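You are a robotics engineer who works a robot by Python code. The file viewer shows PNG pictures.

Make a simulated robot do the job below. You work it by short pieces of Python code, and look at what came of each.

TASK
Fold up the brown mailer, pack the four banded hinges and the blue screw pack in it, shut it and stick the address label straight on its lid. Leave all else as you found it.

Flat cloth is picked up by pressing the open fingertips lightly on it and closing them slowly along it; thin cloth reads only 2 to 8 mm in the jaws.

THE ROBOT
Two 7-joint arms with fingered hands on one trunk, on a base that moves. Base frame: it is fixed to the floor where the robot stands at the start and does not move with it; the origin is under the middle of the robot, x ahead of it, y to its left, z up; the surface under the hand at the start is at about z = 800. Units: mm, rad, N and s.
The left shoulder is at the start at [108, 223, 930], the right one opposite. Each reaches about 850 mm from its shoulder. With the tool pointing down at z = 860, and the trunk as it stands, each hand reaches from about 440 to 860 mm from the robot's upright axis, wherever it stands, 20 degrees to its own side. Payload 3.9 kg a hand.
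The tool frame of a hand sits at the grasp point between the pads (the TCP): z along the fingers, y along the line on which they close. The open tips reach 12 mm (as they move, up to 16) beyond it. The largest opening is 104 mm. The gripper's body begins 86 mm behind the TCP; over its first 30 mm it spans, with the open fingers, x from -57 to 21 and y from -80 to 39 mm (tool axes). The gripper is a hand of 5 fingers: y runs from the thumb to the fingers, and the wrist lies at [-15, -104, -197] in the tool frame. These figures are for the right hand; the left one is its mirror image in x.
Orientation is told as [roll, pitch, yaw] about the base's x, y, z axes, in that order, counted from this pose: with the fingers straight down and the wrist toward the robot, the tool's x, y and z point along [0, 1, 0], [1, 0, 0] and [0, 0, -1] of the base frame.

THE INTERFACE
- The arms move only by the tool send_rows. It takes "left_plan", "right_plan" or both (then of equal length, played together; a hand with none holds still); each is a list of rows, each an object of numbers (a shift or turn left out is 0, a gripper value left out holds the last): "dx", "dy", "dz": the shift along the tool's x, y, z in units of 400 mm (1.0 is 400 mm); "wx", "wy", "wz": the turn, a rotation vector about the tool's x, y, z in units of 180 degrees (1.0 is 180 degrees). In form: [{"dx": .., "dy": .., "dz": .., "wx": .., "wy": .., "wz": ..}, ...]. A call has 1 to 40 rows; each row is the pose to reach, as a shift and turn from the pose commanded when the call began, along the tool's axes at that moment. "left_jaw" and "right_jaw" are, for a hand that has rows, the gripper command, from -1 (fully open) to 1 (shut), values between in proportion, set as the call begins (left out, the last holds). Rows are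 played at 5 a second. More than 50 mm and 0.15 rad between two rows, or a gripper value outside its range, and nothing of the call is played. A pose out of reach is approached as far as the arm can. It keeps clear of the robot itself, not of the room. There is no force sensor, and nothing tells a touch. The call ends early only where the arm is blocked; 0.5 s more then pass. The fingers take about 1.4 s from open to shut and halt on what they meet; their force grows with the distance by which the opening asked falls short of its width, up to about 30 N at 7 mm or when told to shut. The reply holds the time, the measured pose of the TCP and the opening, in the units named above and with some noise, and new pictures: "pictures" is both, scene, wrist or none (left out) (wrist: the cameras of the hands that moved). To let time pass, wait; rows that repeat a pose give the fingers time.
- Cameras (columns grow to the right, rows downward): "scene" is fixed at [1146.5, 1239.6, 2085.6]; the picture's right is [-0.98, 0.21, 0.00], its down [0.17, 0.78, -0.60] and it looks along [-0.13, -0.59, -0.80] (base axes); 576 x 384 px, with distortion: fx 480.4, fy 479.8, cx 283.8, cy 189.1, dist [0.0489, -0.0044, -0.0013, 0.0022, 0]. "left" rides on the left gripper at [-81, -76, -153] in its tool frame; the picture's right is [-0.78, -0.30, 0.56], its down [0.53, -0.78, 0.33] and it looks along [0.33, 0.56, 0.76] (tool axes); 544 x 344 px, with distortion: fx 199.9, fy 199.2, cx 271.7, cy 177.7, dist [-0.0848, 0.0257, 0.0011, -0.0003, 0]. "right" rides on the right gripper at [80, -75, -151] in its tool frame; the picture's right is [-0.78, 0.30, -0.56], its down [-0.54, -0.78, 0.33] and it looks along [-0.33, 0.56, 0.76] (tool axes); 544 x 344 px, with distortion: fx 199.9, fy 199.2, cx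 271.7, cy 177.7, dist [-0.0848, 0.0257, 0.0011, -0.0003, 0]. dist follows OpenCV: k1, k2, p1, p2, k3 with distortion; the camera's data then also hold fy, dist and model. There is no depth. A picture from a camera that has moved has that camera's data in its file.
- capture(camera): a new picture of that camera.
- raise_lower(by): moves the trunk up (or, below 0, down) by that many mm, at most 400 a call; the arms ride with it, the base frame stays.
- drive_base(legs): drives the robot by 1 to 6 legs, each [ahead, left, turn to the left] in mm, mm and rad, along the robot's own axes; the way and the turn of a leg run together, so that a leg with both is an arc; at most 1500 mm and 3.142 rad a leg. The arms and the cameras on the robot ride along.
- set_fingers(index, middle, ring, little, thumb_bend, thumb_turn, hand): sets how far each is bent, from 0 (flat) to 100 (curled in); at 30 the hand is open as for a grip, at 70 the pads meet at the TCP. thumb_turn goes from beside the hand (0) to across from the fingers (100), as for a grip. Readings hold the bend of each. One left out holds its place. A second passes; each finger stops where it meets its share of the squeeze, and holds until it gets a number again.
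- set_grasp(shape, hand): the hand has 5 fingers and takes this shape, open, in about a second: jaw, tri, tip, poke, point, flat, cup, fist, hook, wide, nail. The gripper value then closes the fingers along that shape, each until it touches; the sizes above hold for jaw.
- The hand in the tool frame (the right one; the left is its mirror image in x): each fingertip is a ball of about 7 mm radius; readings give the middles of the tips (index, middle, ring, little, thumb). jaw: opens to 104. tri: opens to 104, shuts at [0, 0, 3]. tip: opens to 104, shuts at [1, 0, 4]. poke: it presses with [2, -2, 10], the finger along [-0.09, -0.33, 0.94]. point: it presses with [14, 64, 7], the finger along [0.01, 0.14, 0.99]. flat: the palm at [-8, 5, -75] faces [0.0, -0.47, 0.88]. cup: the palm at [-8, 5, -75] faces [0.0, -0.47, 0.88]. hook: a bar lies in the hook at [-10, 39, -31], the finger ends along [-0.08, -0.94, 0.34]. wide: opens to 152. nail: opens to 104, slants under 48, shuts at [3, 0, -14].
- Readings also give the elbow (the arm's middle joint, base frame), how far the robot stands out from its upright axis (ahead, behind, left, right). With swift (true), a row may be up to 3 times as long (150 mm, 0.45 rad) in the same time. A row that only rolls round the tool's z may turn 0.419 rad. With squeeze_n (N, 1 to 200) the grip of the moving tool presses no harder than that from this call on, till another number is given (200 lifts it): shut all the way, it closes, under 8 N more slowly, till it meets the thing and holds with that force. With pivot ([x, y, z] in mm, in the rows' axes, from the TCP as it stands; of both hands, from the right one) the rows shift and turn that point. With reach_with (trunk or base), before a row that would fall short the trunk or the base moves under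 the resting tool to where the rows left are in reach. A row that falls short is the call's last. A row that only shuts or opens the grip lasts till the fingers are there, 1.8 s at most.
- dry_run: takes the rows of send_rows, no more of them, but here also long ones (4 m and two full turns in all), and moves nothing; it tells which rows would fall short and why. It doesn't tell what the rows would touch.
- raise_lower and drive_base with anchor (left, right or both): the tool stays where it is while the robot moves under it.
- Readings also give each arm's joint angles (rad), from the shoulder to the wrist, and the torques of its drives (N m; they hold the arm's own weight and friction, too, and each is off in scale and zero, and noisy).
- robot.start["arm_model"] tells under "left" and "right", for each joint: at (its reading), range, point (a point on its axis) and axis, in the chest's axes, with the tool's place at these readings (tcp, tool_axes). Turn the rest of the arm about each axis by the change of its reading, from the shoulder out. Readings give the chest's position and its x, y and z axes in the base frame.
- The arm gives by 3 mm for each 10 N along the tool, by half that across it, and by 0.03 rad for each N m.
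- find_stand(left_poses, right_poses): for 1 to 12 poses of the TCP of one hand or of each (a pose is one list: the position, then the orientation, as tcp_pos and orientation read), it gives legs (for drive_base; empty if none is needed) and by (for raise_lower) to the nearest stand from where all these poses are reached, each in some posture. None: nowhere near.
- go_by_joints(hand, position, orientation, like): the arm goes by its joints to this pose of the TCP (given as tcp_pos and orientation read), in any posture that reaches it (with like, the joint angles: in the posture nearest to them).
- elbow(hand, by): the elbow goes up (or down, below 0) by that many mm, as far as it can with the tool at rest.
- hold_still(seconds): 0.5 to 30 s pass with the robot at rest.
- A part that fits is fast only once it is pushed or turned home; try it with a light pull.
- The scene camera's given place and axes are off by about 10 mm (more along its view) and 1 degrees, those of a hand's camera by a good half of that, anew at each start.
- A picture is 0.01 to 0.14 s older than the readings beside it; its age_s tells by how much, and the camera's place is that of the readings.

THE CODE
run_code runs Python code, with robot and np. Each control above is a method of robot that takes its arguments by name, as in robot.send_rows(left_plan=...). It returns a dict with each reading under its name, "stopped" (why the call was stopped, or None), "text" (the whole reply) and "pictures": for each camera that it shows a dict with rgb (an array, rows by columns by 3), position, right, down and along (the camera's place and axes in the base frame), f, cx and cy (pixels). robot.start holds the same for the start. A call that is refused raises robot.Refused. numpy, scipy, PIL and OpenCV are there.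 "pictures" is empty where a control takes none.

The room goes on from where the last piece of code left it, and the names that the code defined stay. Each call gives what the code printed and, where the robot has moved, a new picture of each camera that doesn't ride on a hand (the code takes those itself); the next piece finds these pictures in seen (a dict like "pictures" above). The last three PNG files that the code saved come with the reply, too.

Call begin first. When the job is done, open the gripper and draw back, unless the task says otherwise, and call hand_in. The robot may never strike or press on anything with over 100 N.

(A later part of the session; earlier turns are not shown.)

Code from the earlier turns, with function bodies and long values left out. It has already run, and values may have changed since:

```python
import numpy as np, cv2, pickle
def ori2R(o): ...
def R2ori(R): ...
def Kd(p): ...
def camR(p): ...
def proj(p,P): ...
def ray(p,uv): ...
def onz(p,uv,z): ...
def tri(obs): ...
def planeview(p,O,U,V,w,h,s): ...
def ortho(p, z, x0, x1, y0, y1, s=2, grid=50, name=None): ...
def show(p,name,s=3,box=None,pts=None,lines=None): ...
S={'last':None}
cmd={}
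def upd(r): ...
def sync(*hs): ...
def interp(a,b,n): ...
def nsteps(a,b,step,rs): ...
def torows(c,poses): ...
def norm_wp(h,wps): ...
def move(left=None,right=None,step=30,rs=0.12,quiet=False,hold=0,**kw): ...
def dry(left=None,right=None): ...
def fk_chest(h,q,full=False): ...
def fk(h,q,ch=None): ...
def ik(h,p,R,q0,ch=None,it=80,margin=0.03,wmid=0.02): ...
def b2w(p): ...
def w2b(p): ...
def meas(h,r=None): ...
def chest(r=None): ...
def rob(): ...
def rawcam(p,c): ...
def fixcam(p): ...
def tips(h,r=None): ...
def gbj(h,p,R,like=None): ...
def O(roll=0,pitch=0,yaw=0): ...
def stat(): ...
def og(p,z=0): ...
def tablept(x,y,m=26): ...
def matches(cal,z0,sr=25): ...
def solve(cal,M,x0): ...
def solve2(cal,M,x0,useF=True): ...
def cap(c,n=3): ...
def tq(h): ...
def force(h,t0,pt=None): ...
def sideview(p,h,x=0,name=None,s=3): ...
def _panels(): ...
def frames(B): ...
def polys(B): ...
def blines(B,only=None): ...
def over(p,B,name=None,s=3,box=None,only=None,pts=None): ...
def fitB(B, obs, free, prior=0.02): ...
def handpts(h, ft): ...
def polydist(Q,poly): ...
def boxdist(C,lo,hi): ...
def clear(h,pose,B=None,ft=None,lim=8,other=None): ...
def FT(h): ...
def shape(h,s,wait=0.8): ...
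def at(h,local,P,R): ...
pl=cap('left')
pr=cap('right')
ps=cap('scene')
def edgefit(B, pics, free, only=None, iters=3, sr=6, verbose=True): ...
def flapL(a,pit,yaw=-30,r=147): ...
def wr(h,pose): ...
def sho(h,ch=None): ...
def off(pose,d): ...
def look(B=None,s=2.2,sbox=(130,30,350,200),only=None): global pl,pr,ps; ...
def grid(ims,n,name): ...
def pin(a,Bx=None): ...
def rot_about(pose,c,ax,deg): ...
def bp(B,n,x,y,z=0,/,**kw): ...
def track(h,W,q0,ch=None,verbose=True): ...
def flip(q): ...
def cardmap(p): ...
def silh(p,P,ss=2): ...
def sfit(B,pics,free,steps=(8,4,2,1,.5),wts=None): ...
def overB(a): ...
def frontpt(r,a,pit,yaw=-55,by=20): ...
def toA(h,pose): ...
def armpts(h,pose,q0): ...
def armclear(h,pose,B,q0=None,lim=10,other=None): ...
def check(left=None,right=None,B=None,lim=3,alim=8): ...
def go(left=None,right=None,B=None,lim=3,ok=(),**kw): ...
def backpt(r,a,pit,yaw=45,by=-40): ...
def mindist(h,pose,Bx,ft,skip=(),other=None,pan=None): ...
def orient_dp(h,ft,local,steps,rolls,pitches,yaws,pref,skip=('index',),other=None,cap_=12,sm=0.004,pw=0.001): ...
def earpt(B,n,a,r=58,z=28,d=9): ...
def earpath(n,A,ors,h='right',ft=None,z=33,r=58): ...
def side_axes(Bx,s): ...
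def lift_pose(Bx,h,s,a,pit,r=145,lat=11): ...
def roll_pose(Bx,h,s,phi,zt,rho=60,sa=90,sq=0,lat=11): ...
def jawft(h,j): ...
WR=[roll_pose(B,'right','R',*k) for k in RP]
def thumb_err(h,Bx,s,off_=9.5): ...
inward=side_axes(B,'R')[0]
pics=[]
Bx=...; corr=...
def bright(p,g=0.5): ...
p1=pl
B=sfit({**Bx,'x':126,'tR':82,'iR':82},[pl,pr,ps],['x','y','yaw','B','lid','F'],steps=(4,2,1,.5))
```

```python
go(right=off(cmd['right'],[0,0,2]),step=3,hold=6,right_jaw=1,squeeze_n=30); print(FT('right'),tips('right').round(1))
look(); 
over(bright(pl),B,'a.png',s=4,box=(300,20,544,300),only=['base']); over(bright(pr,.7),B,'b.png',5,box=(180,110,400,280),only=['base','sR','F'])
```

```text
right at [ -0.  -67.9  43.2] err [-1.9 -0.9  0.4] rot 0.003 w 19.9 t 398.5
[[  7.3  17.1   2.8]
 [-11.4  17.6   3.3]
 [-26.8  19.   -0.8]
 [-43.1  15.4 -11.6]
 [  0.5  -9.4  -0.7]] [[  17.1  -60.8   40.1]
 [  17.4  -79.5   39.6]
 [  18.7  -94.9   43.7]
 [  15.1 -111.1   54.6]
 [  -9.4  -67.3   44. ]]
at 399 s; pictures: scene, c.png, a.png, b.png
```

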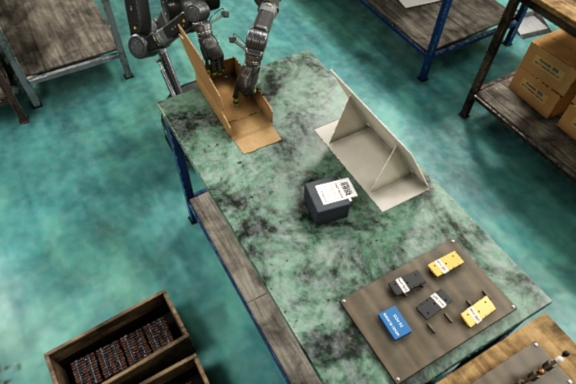

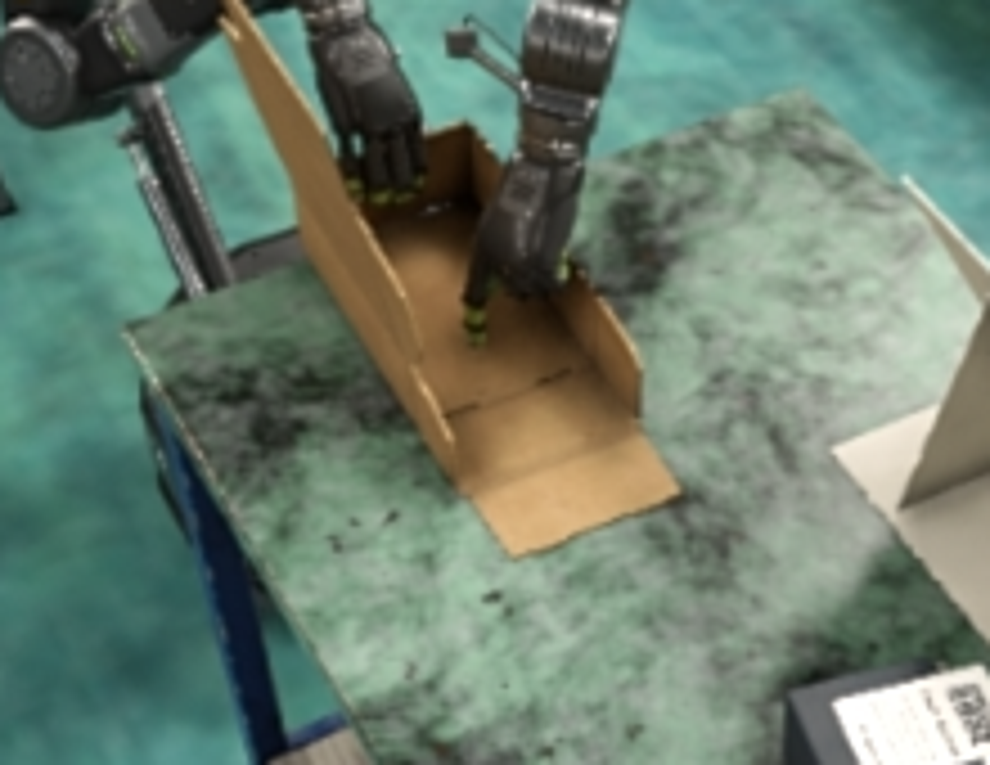

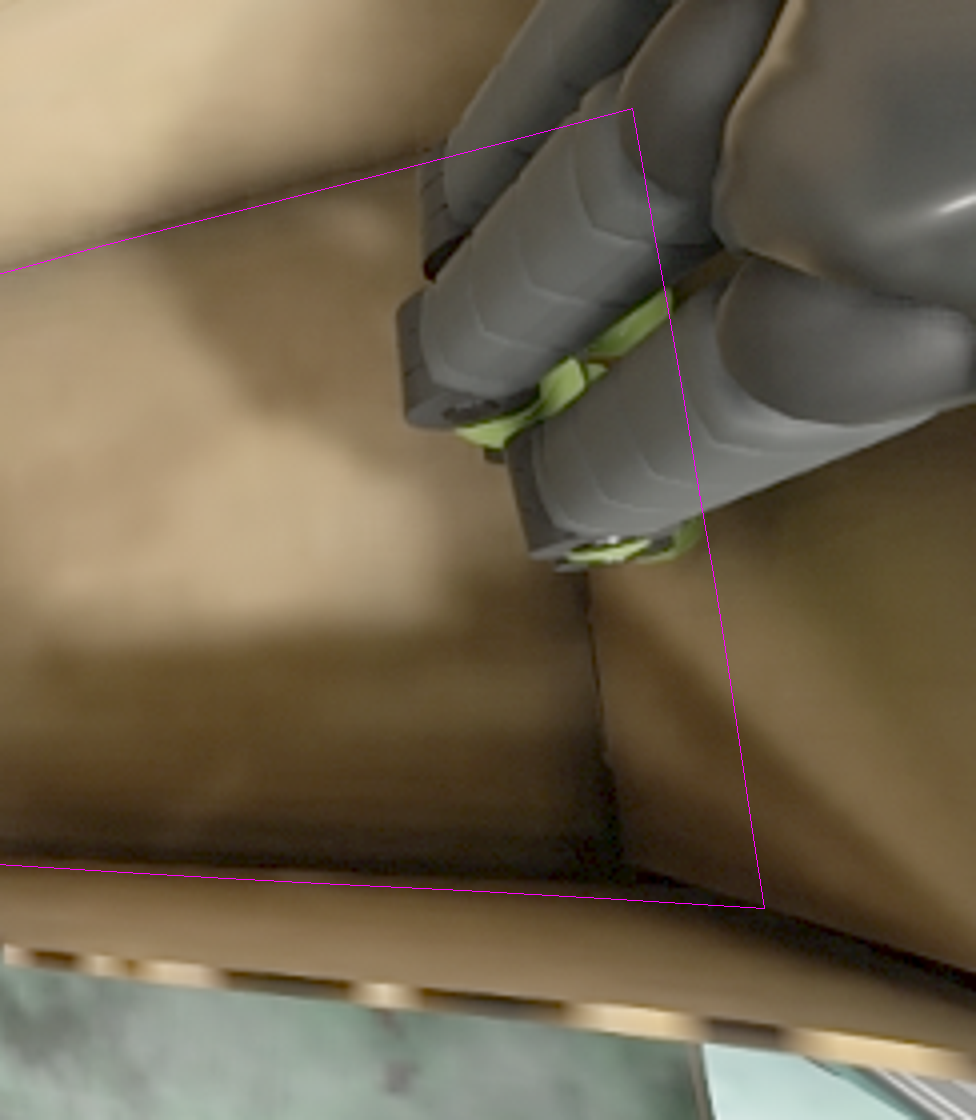

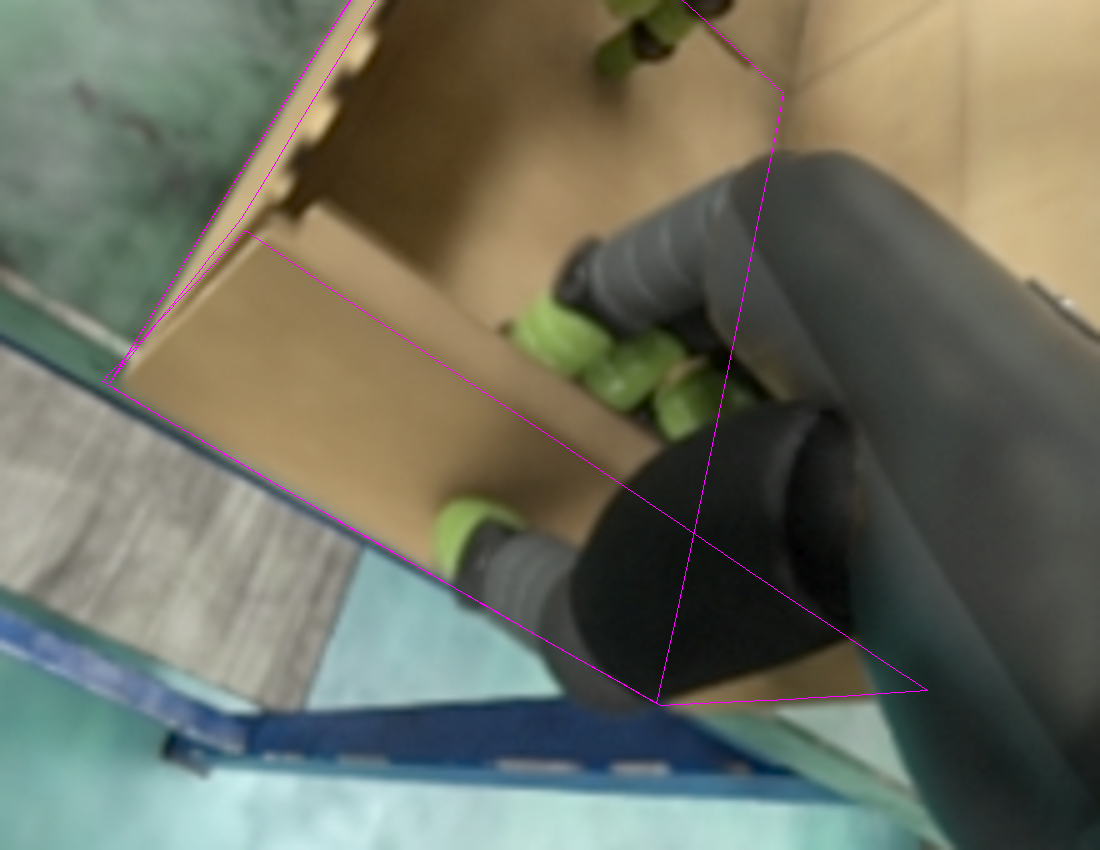

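```python
print(onz(pl,[(447.5,170),(455.5,235)],3).round(1))
print(onz(pr,[(204,186)],1.5).round(1), onz(pr,[(232.5,157.5),(243.5,150.5)],81).round(1))
B=sfit(B,[pl,pr,ps],['x','y','yaw','sR'],steps=(2,1,.5))
print(bp(B,'base',-81.5,-126.2),bp(B,'base',81.5,-126.2))
ortho(bright(pl),2,180,300,-170,0,s=5,grid=10,name='a.png'); print(bp(B,'base',0,120))
show(bright(ps,.7),'c.png',12,box=(195,50,255,105))
```

```text
[[ 15.1 -53.7   3. ]
 [ 15.9  -3.6   3. ]]
[[-1.8  2.1  1.5]] [[-3.7  2.6 81. ]
 [ 7.4 -2.3 81. ]]
{'x': 123.25, 'y': -79.5, 'yaw': -91.17, 'sR': 84.5}
[-1.25954575  4.55987757  1.        ] [  -4.58783184 -158.40613886    1.        ]
[243.22498142 -81.95027197   1.        ]
at 399 s; pictures: a.png, c.png
```

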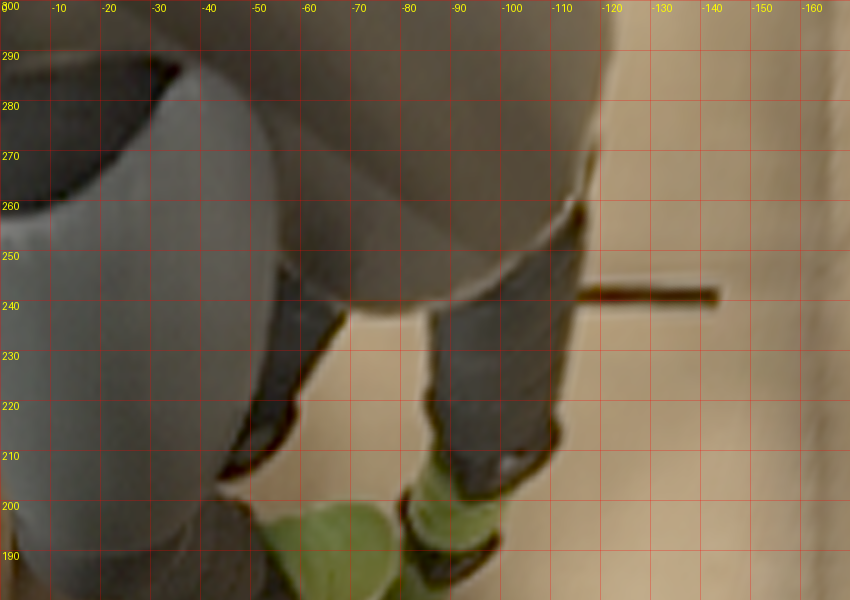

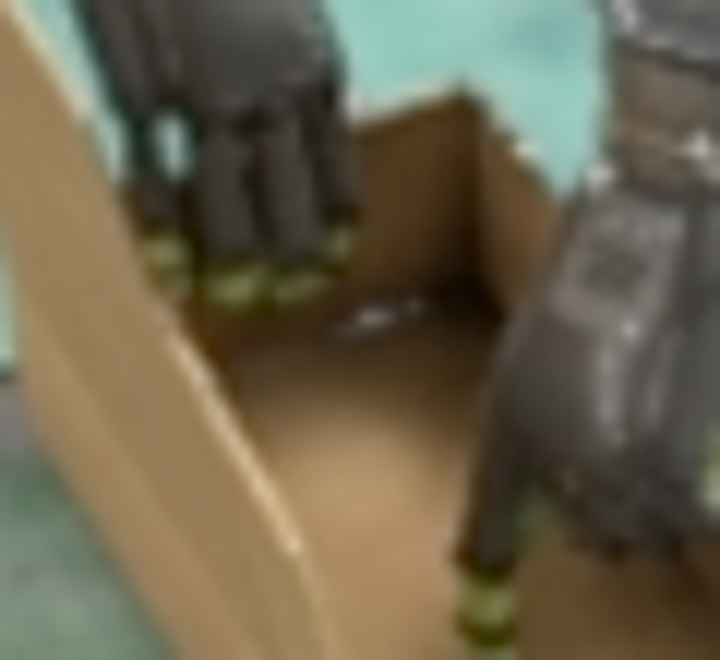

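```python
go(right=off(cmd['right'],[0,0,-3]),step=3)
go(right=off(cmd['right'],[4,0,0]),right_jaw=0.3,hold=4); print(FT('right')[[1,4]],tips('right')[[1,4]].round(1))
l1=cap('left')
go(right=off(cmd['right'],[0,0,-17]),step=4); print(tips('right')[[1,4]].round(1))
l2=cap('left')
grid([over(bright(l),B,s=3.3,box=(300,20,544,300),only=['base']) for l in (l1,l2)],2,'a.png'); over(bright(cap('right'),.7),B,'b.png',5,box=(180,110,400,280),only=['base','sR','F'])
```

```text
right at [  0.8 -66.9  40.5] err [-1.1  0.1  0.7] rot 0.003 w 13.2 t 400.0
right at [  3.5 -68.6  40.1] err [-2.4 -1.6  0.3] rot 0.002 w 35.4 t 401.5
[[-10.9  25.5   3.3]
 [  0.  -25.7   2.9]] [[ 28.8 -79.8  36.3]
 [-22.2 -68.3  37.7]]
right at [  3.9 -66.1  24.3] err [-2.   0.9  1.5] rot 0.002 w 35.7 t 403.1
[[ 29.2 -77.3  20.5]
 [-21.9 -65.8  21.9]]
at 403 s; pictures: scene, a.png, b.png
```

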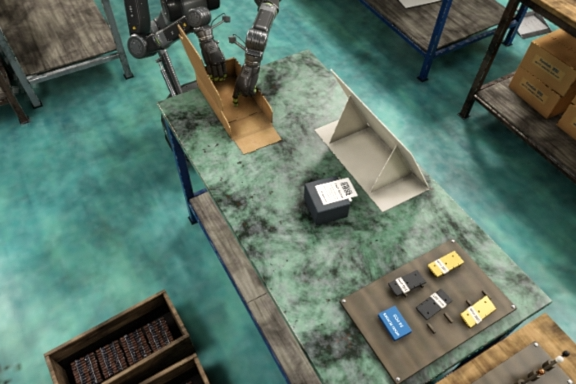

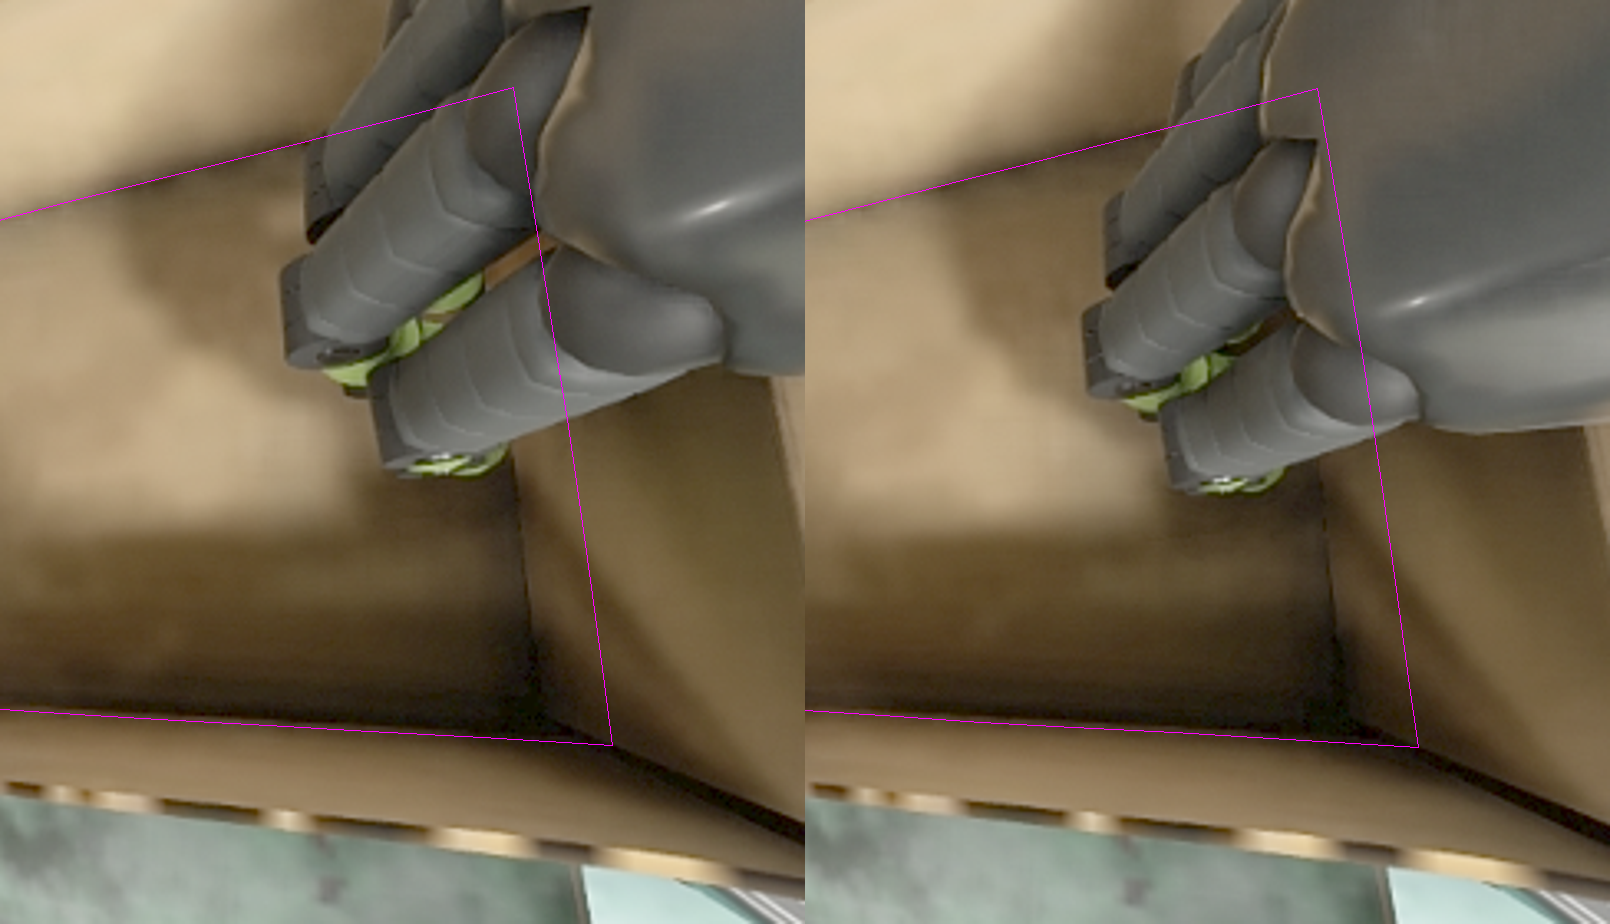

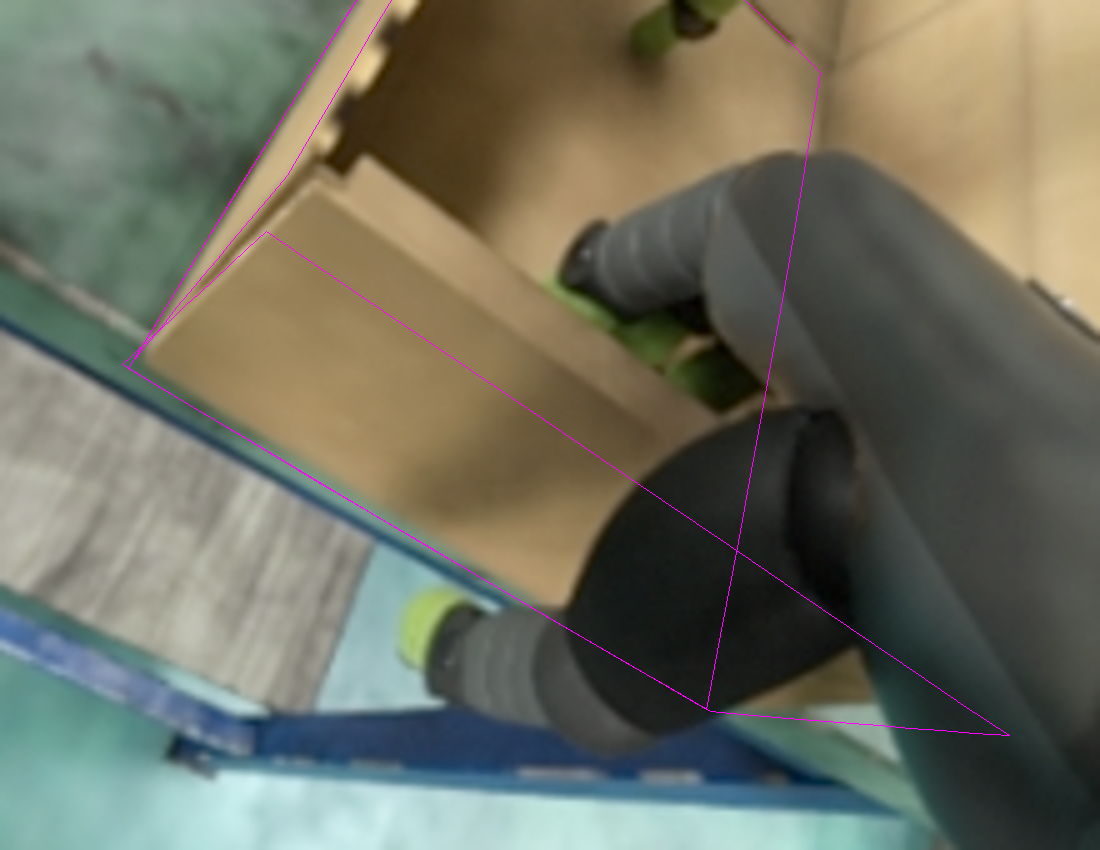

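```python
go(right=(None,None),right_jaw=1,squeeze_n=30,hold=3); print(FT('right')[[1,4]],tips('right')[[1,4]].round(1))
go(right=(None,None),right_jaw=0.2,hold=3)
go(right=[off(cmd['right'],[0,0,80]),([-60,-60,130],O(0,-10,0))],step=20,hold=2)
look(); B.update(sR=90,tR=90,iR=90,eBR=90,eFR=90); B=sfit(B,[pl,pr,ps],['x','y','yaw','B','lid','F'],steps=(2,1,.5))
over(bright(pl),B,'a.png',s=4,box=(300,20,544,300),only=['base']); over(bright(pr,.7),B,'b.png',2.5); show(bright(ps,.7),'c.png',8,box=(180,40,300,160))
print(onz(pl,[(457.6,177.6)],3))
```

```text
right at [  5.2 -66.1  24.4] err [-0.7  0.9  1.6] rot 0.009 w 3.7 t 405.8
[[-10.4   8.2   4.4]
 [  0.8 -10.3   3.2]] [[ 13.3 -76.5  19.9]
 [ -5.1 -65.3  21.4]]
right at [  4.3 -67.1  23.9] err [-1.6 -0.1  1.1] rot 0.003 w 41.2 t 407.9
right at [-60.2 -60.7 131.2] err [-0.2 -0.7  1.2] rot 0.001 w 41.2 t 410.9
{'x': 125.75, 'y': -78.0, 'yaw': -91.92, 'B': 88.5, 'lid': -9.0, 'F': 88.0}
[[ 10.28655942 -45.27788145   3.        ]]
at 411 s; pictures: scene, a.png, b.png, c.png
```

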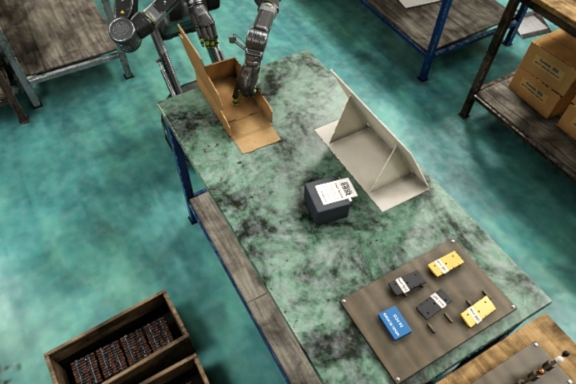

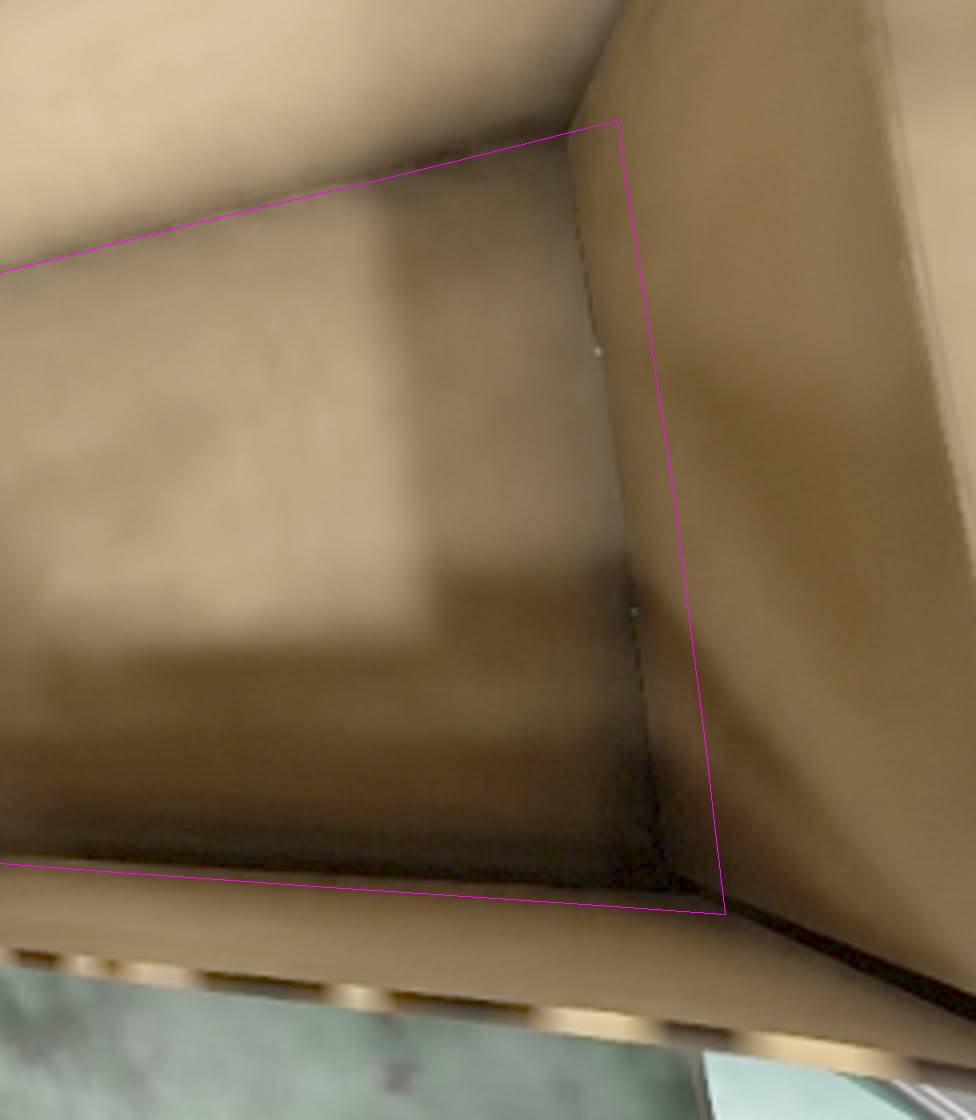

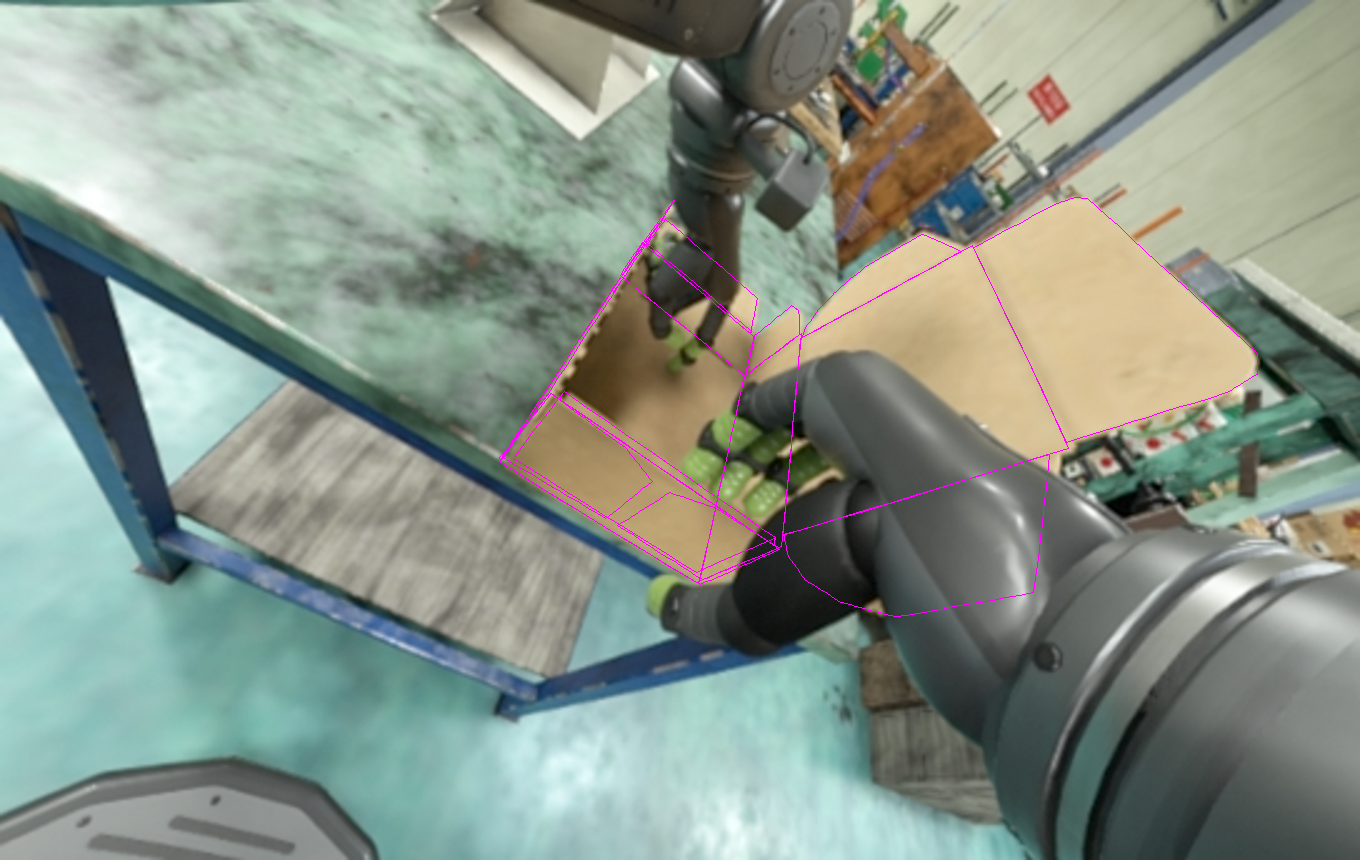

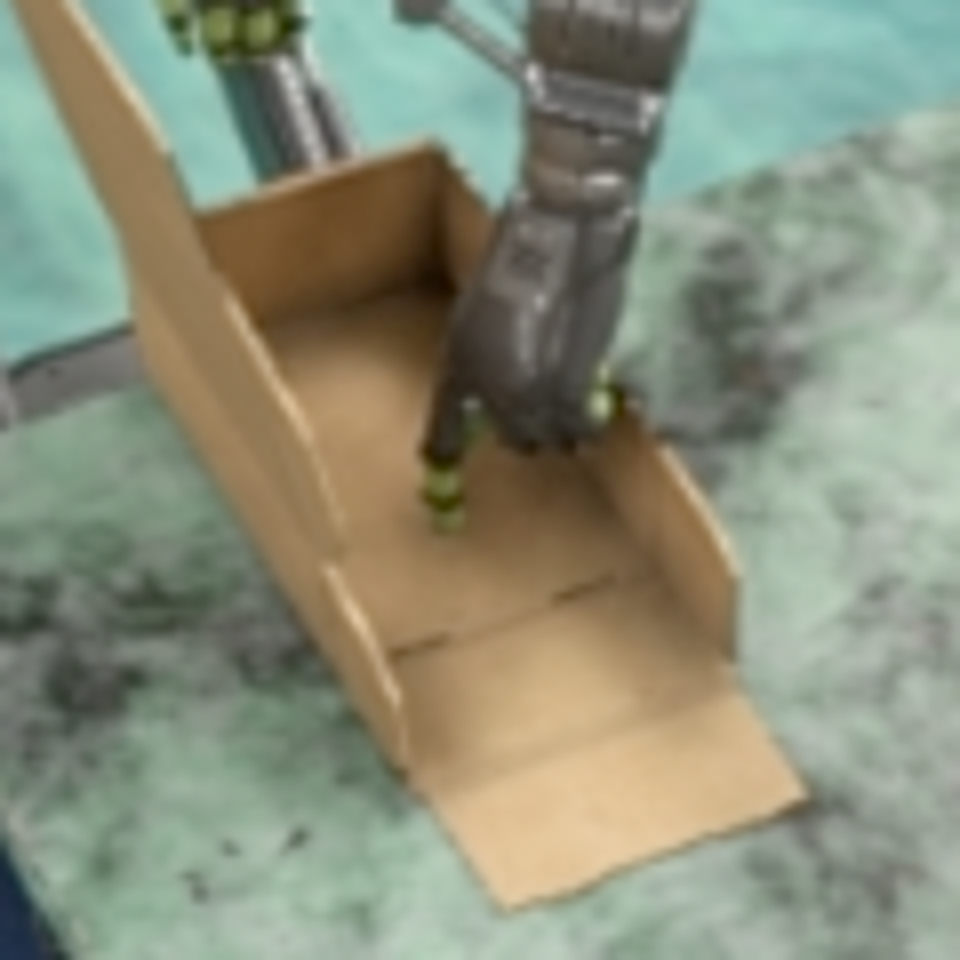

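```python
go(left=[off(cmd['left'],[0,0,110]),([100,200,180],O(0,0,-45)),([-30,400,170],O(0,0,-30))],B=B,ok=('base:index','table:index'),step=30)
def wallgrip(Bx,h,n,z=48,u=0):
    sg=1 if h=='right' else -1
    P,yaw={'R':((u,-122.5),90),'L':((u,122.5),-90),'F':((-82.5,u),0),'B':((82.5,u),180)}[n]
    return at(h,[-11*sg,0,3],bp(Bx,'base',P[0],P[1],z),O(0,0,Bx['yaw']+yaw))
g=wallgrip(B,'right','R')
go(right=[off(g,[0,0,70]),g],B=B,step=20)
go(right=(None,None),right_jaw=1,squeeze_n=25); print(FT('right')[[1,4]])
Bs=[{**B,'yaw':B['yaw']+(0-B['yaw'])*t,'x':B['x']+(150-B['x'])*t,'y':B['y']+(-50-B['y'])*t} for t in np.linspace(0,1,10)[1:]]
W=[off(wallgrip(b,'right','R'),[0,0,2]) for b in Bs]
print([armclear('right',w,b,lim=20)[1] for w,b in zip(W,Bs)])
go(right=W,step=15,rs=0.08)
go(right=off(W[-1],[0,0,-2]),right_jaw=0.2,hold=3)
B=Bs[-1]; look(); B=sfit(B,[pl,pr,ps],['x','y','yaw','B','lid','F']); over(pl,B,'a.png',2);over(pr,B,'b.png',2);over(ps,B,'c.png',4,box=(130,0,370,200))
```

```text
left at [-30.  398.9 170.5] err [-0.  -1.1  0.5] rot 0.006 w 96.1 t 416.0
right at [  2.2 -63.1  51.8] err [-1.5 -0.2 -0.2] rot 0.003 w 41.2 t 418.7
right at [  2.2 -63.3  51.6] err [-1.5 -0.3 -0.4] rot 0.003 w 2.7 t 421.0
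[[-11.8   6.5   2.8]
 [  2.1  -9.7   2.4]]
[{}, {}, {}, {}, {}, {}, {}, {}, {}]
right at [ 137.4 -172.1   55.2] err [-1.6  0.4  1.2] rot 0.005 w 2.0 t 427.5
right at [ 136.5 -174.5   53.4] err [-2.5 -2.   1.4] rot 0.004 w 35.4 t 428.8
{'x': 171.5, 'y': -57.5, 'yaw': -9.38, 'B': 88.0, 'lid': -8.75, 'F': 88.0}
at 429 s; pictures: scene, a.png, b.png, c.png
```

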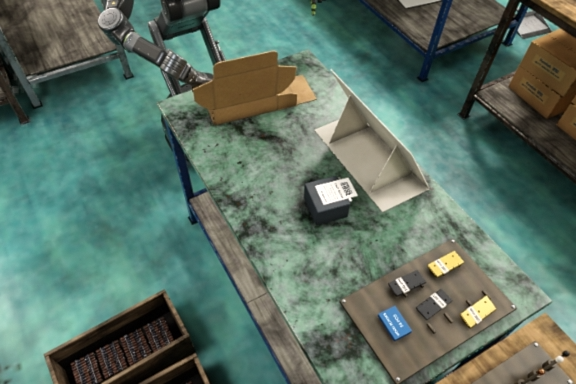

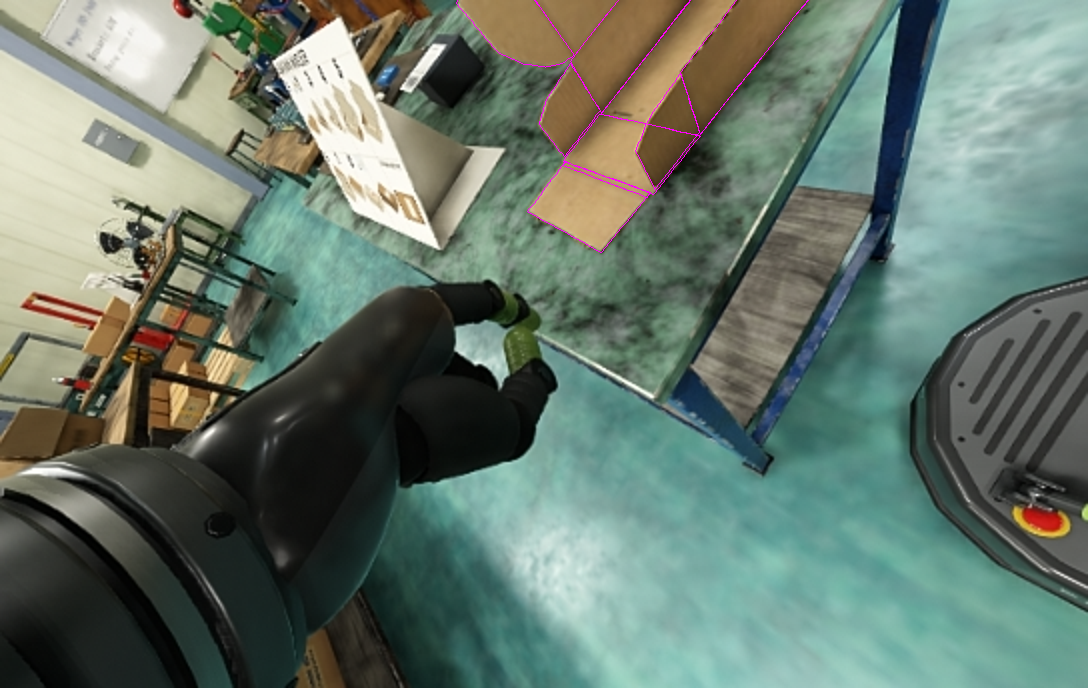

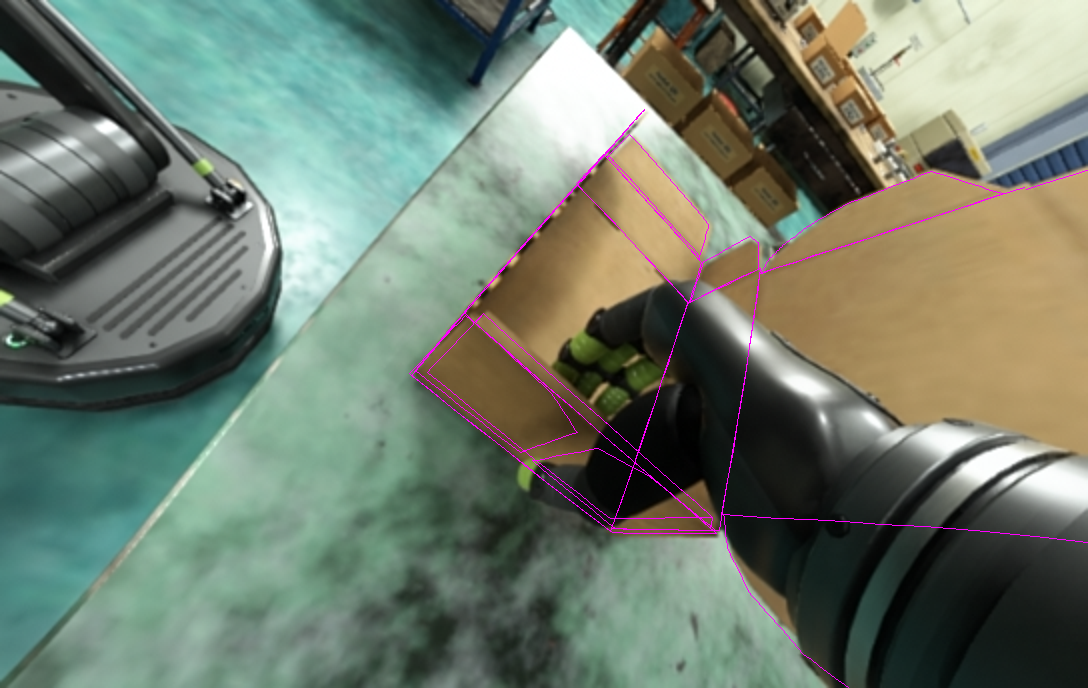

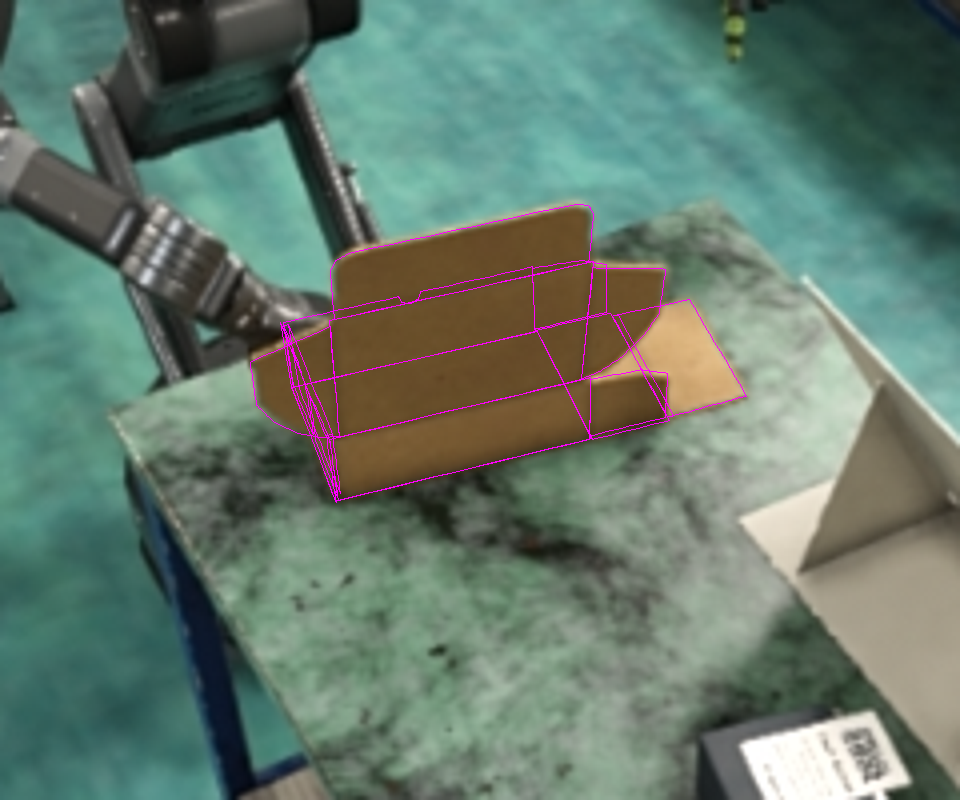

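```python
g=wallgrip(B,'right','F',z=50,u=25)
go(right=[off(cmd['right'],[0,0,75]),off(g,[0,0,80]),g],B=B,step=25)
go(right=(None,None),right_jaw=1,squeeze_n=30); print(FT('right')[[1,4]])
def sweep(B,x,y,yaw,n=11): return [{**B,'yaw':B['yaw']+(yaw-B['yaw'])*t,'x':B['x']+(x-B['x'])*t,'y':B['y']+(y-B['y'])*t} for t in np.linspace(0,1,n)[1:]]
Bs=sweep(B,140,85,96)
W=[off(wallgrip(b,'right','F',z=50,u=25),[0,0,2]) for b in Bs]
print([armclear('right',w,b,lim=20)[1] for w,b in zip(W,Bs)],[clear('left',cmd['left'],b,lim=30) for b in Bs])
go(right=W,step=15,rs=0.08)
B={**Bs[-1],'yaw':90}; look(); B=sfit(B,[pl,pr,ps],['x','y','yaw','B','lid','F']); over(pl,B,'a.png',2);over(pr,B,'b.png',2);over(ps,B,'c.png',4,box=(130,0,370,200))
```

```text
right at [95.  -9.1 54.6] err [-1.  -0.6  0.6] rot 0.005 w 40.9 t 433.7
right at [94.6 -8.8 55.1] err [-1.3 -0.3  1.1] rot 0.005 w 0.1 t 435.6
[[-11.5   5.    2.6]
 [ -0.3  -7.7   2.4]]
[{}, {}, {}, {}, {}, {}, {}, {}, {}, {}] [{}, {}, {}, {}, {}, {}, {}, {}, {}, {}]
right at [110.6  -0.6  56. ] err [-2.2  0.2  0. ] rot 0.006 w 0.1 t 442.1
{'x': 148.0, 'y': 78.25, 'yaw': 88.25, 'B': 86.0, 'lid': -5.25, 'F': 88.0}
at 442 s; pictures: scene, a.png, b.png, c.png
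```

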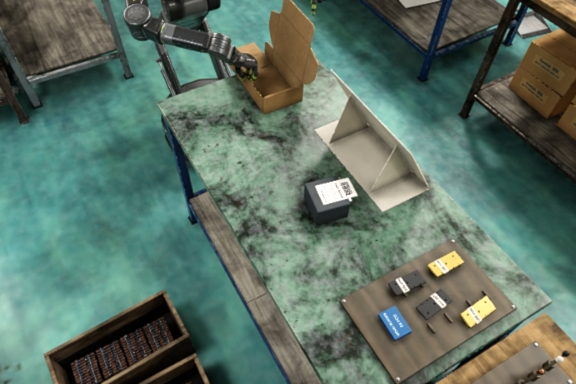

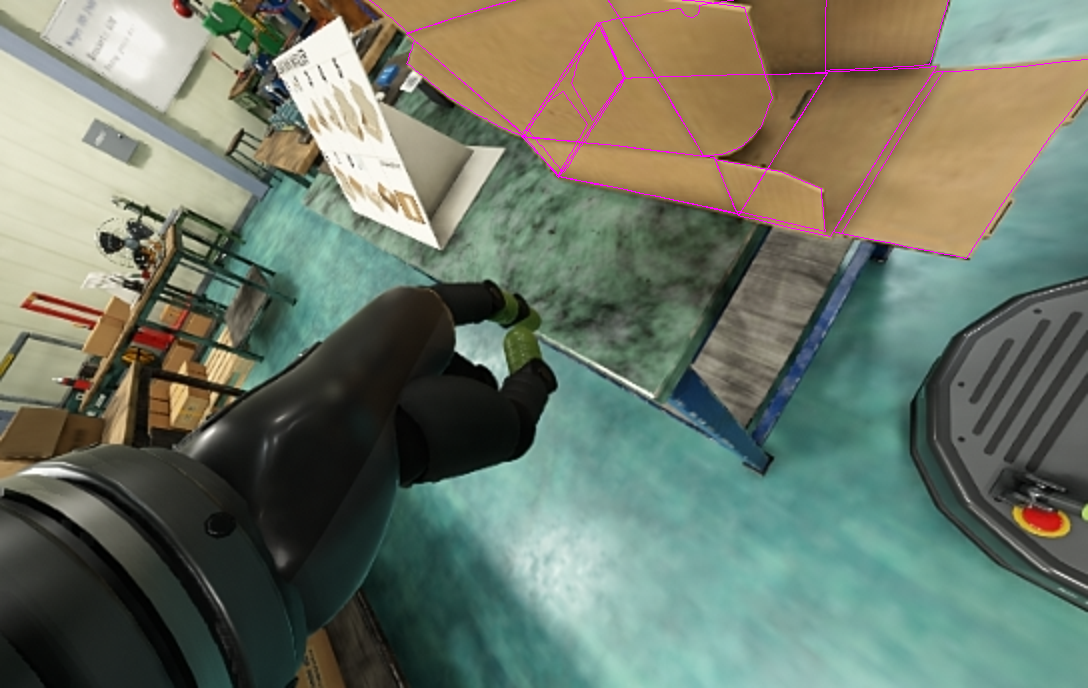

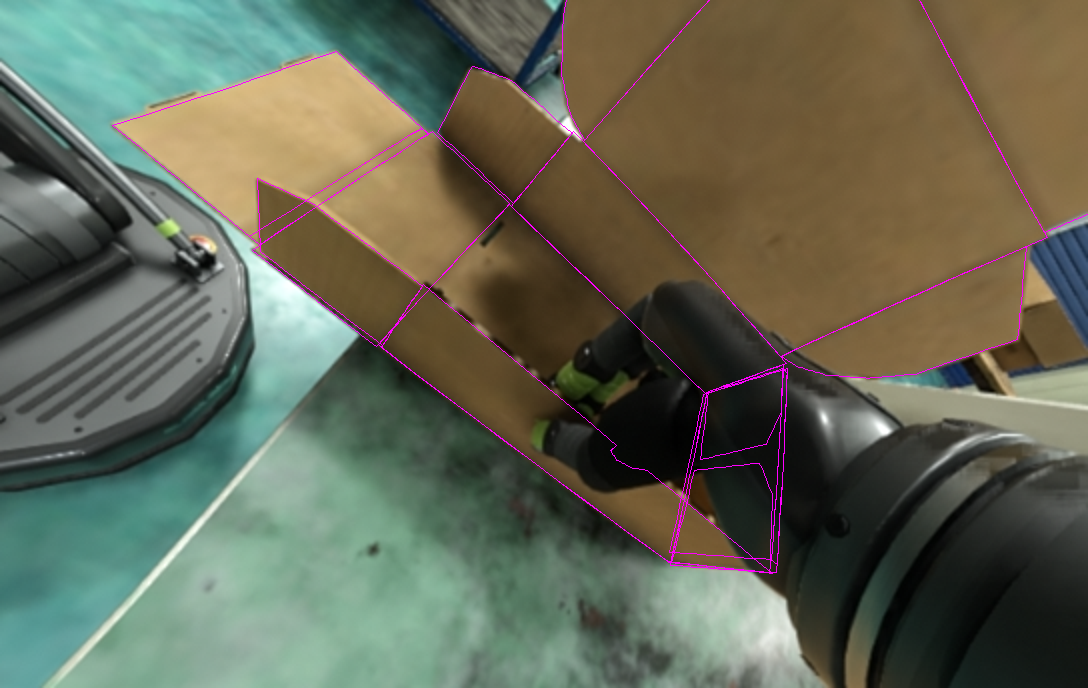

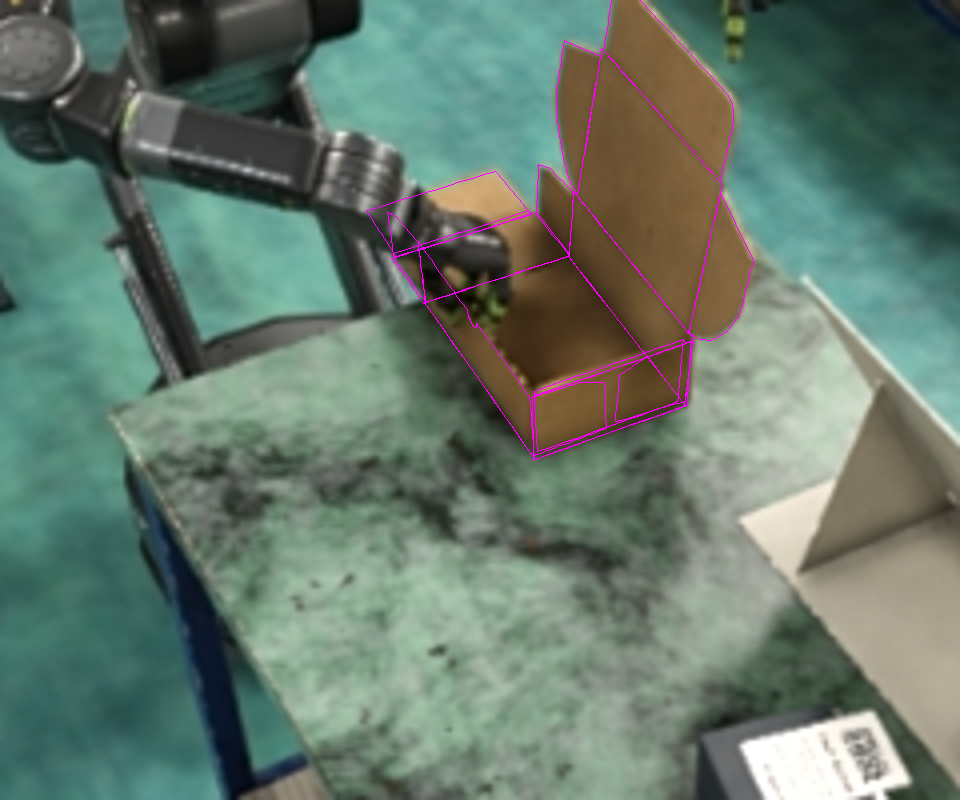

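```python
c=np.array([B['x'],B['y'],0.])
go(right=off(rot_about(cmd['right'],c,[0,0,1],2.5),[-23,6,-1]),step=6)
go(right=(None,None),right_jaw=0.2,hold=3)
go(right=[off(cmd['right'],[0,0,80]),([70,-60,150],O(0,10,60))],step=25)
upd(robot.drive_base(legs=[[-60,0,0]])); sync()
fr=shape('right','point',1.2); fl=FT('left')
go(left=([-110,330,80],O(0,-30,-30)),step=25,hold=1)
look(); B=sfit({**B,'x':126,'y':84,'yaw':90},[pl,pr,ps],['x','y','yaw','B','lid','F','sL','eBL','eFL']); over(pl,B,'a.png',2);over(pr,B,'b.png',2);over(ps,B,'c.png',4,box=(130,0,370,200)); stat()
```

```text
right at [92.2  3.5 55.8] err [-1.1 -0.2  0.8] rot 0.006 w 0.1 t 443.3
right at [92.3  3.4 55.7] err [-1.  -0.3  0.7] rot 0.004 w 41.4 t 445.5
right at [ 67.5 -59.3 151.4] err [-2.5  0.7  1.4] rot 0.006 w 41.4 t 448.0
left at [-109.9  329.9   78.4] err [ 0.1 -0.1 -1.6] rot 0.009 w 96.1 t 453.7
{'x': 124.5, 'y': 83.5, 'yaw': 90.75, 'B': 87.0, 'lid': -5.75, 'F': 91.0, 'sL': -1.0, 'eBL': 1.5, 'eFL': 0.5}
left [-109.9  329.9   78.4] [  0.1 -30.3 -30.5] point 96.1 [29.0, 100.0, 100.0, 100.0, 99.0, 87.0] q [0.63, 1.74, -1.286, 2.22, 1.588, 0.258, -0.321] elbow [-471.  564.  383.]
right [  8.5 -61.  151.6] [-0.1 10.  59.9] point 0.0 [29.0, 100.0, 100.0, 100.0, 98.0, 87.0] q [1.644, 0.599, -1.55, 1.663, 1.578, -1.127, 0.017] elbow [-178. -382.  359.]
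robot [-483.797   12.148    0.   ] chest [-499.   13.  352.] tilt 0.058 [-267.0, 124.0] t 453.7
at 454 s; pictures: scene, a.png, b.png, c.png
```

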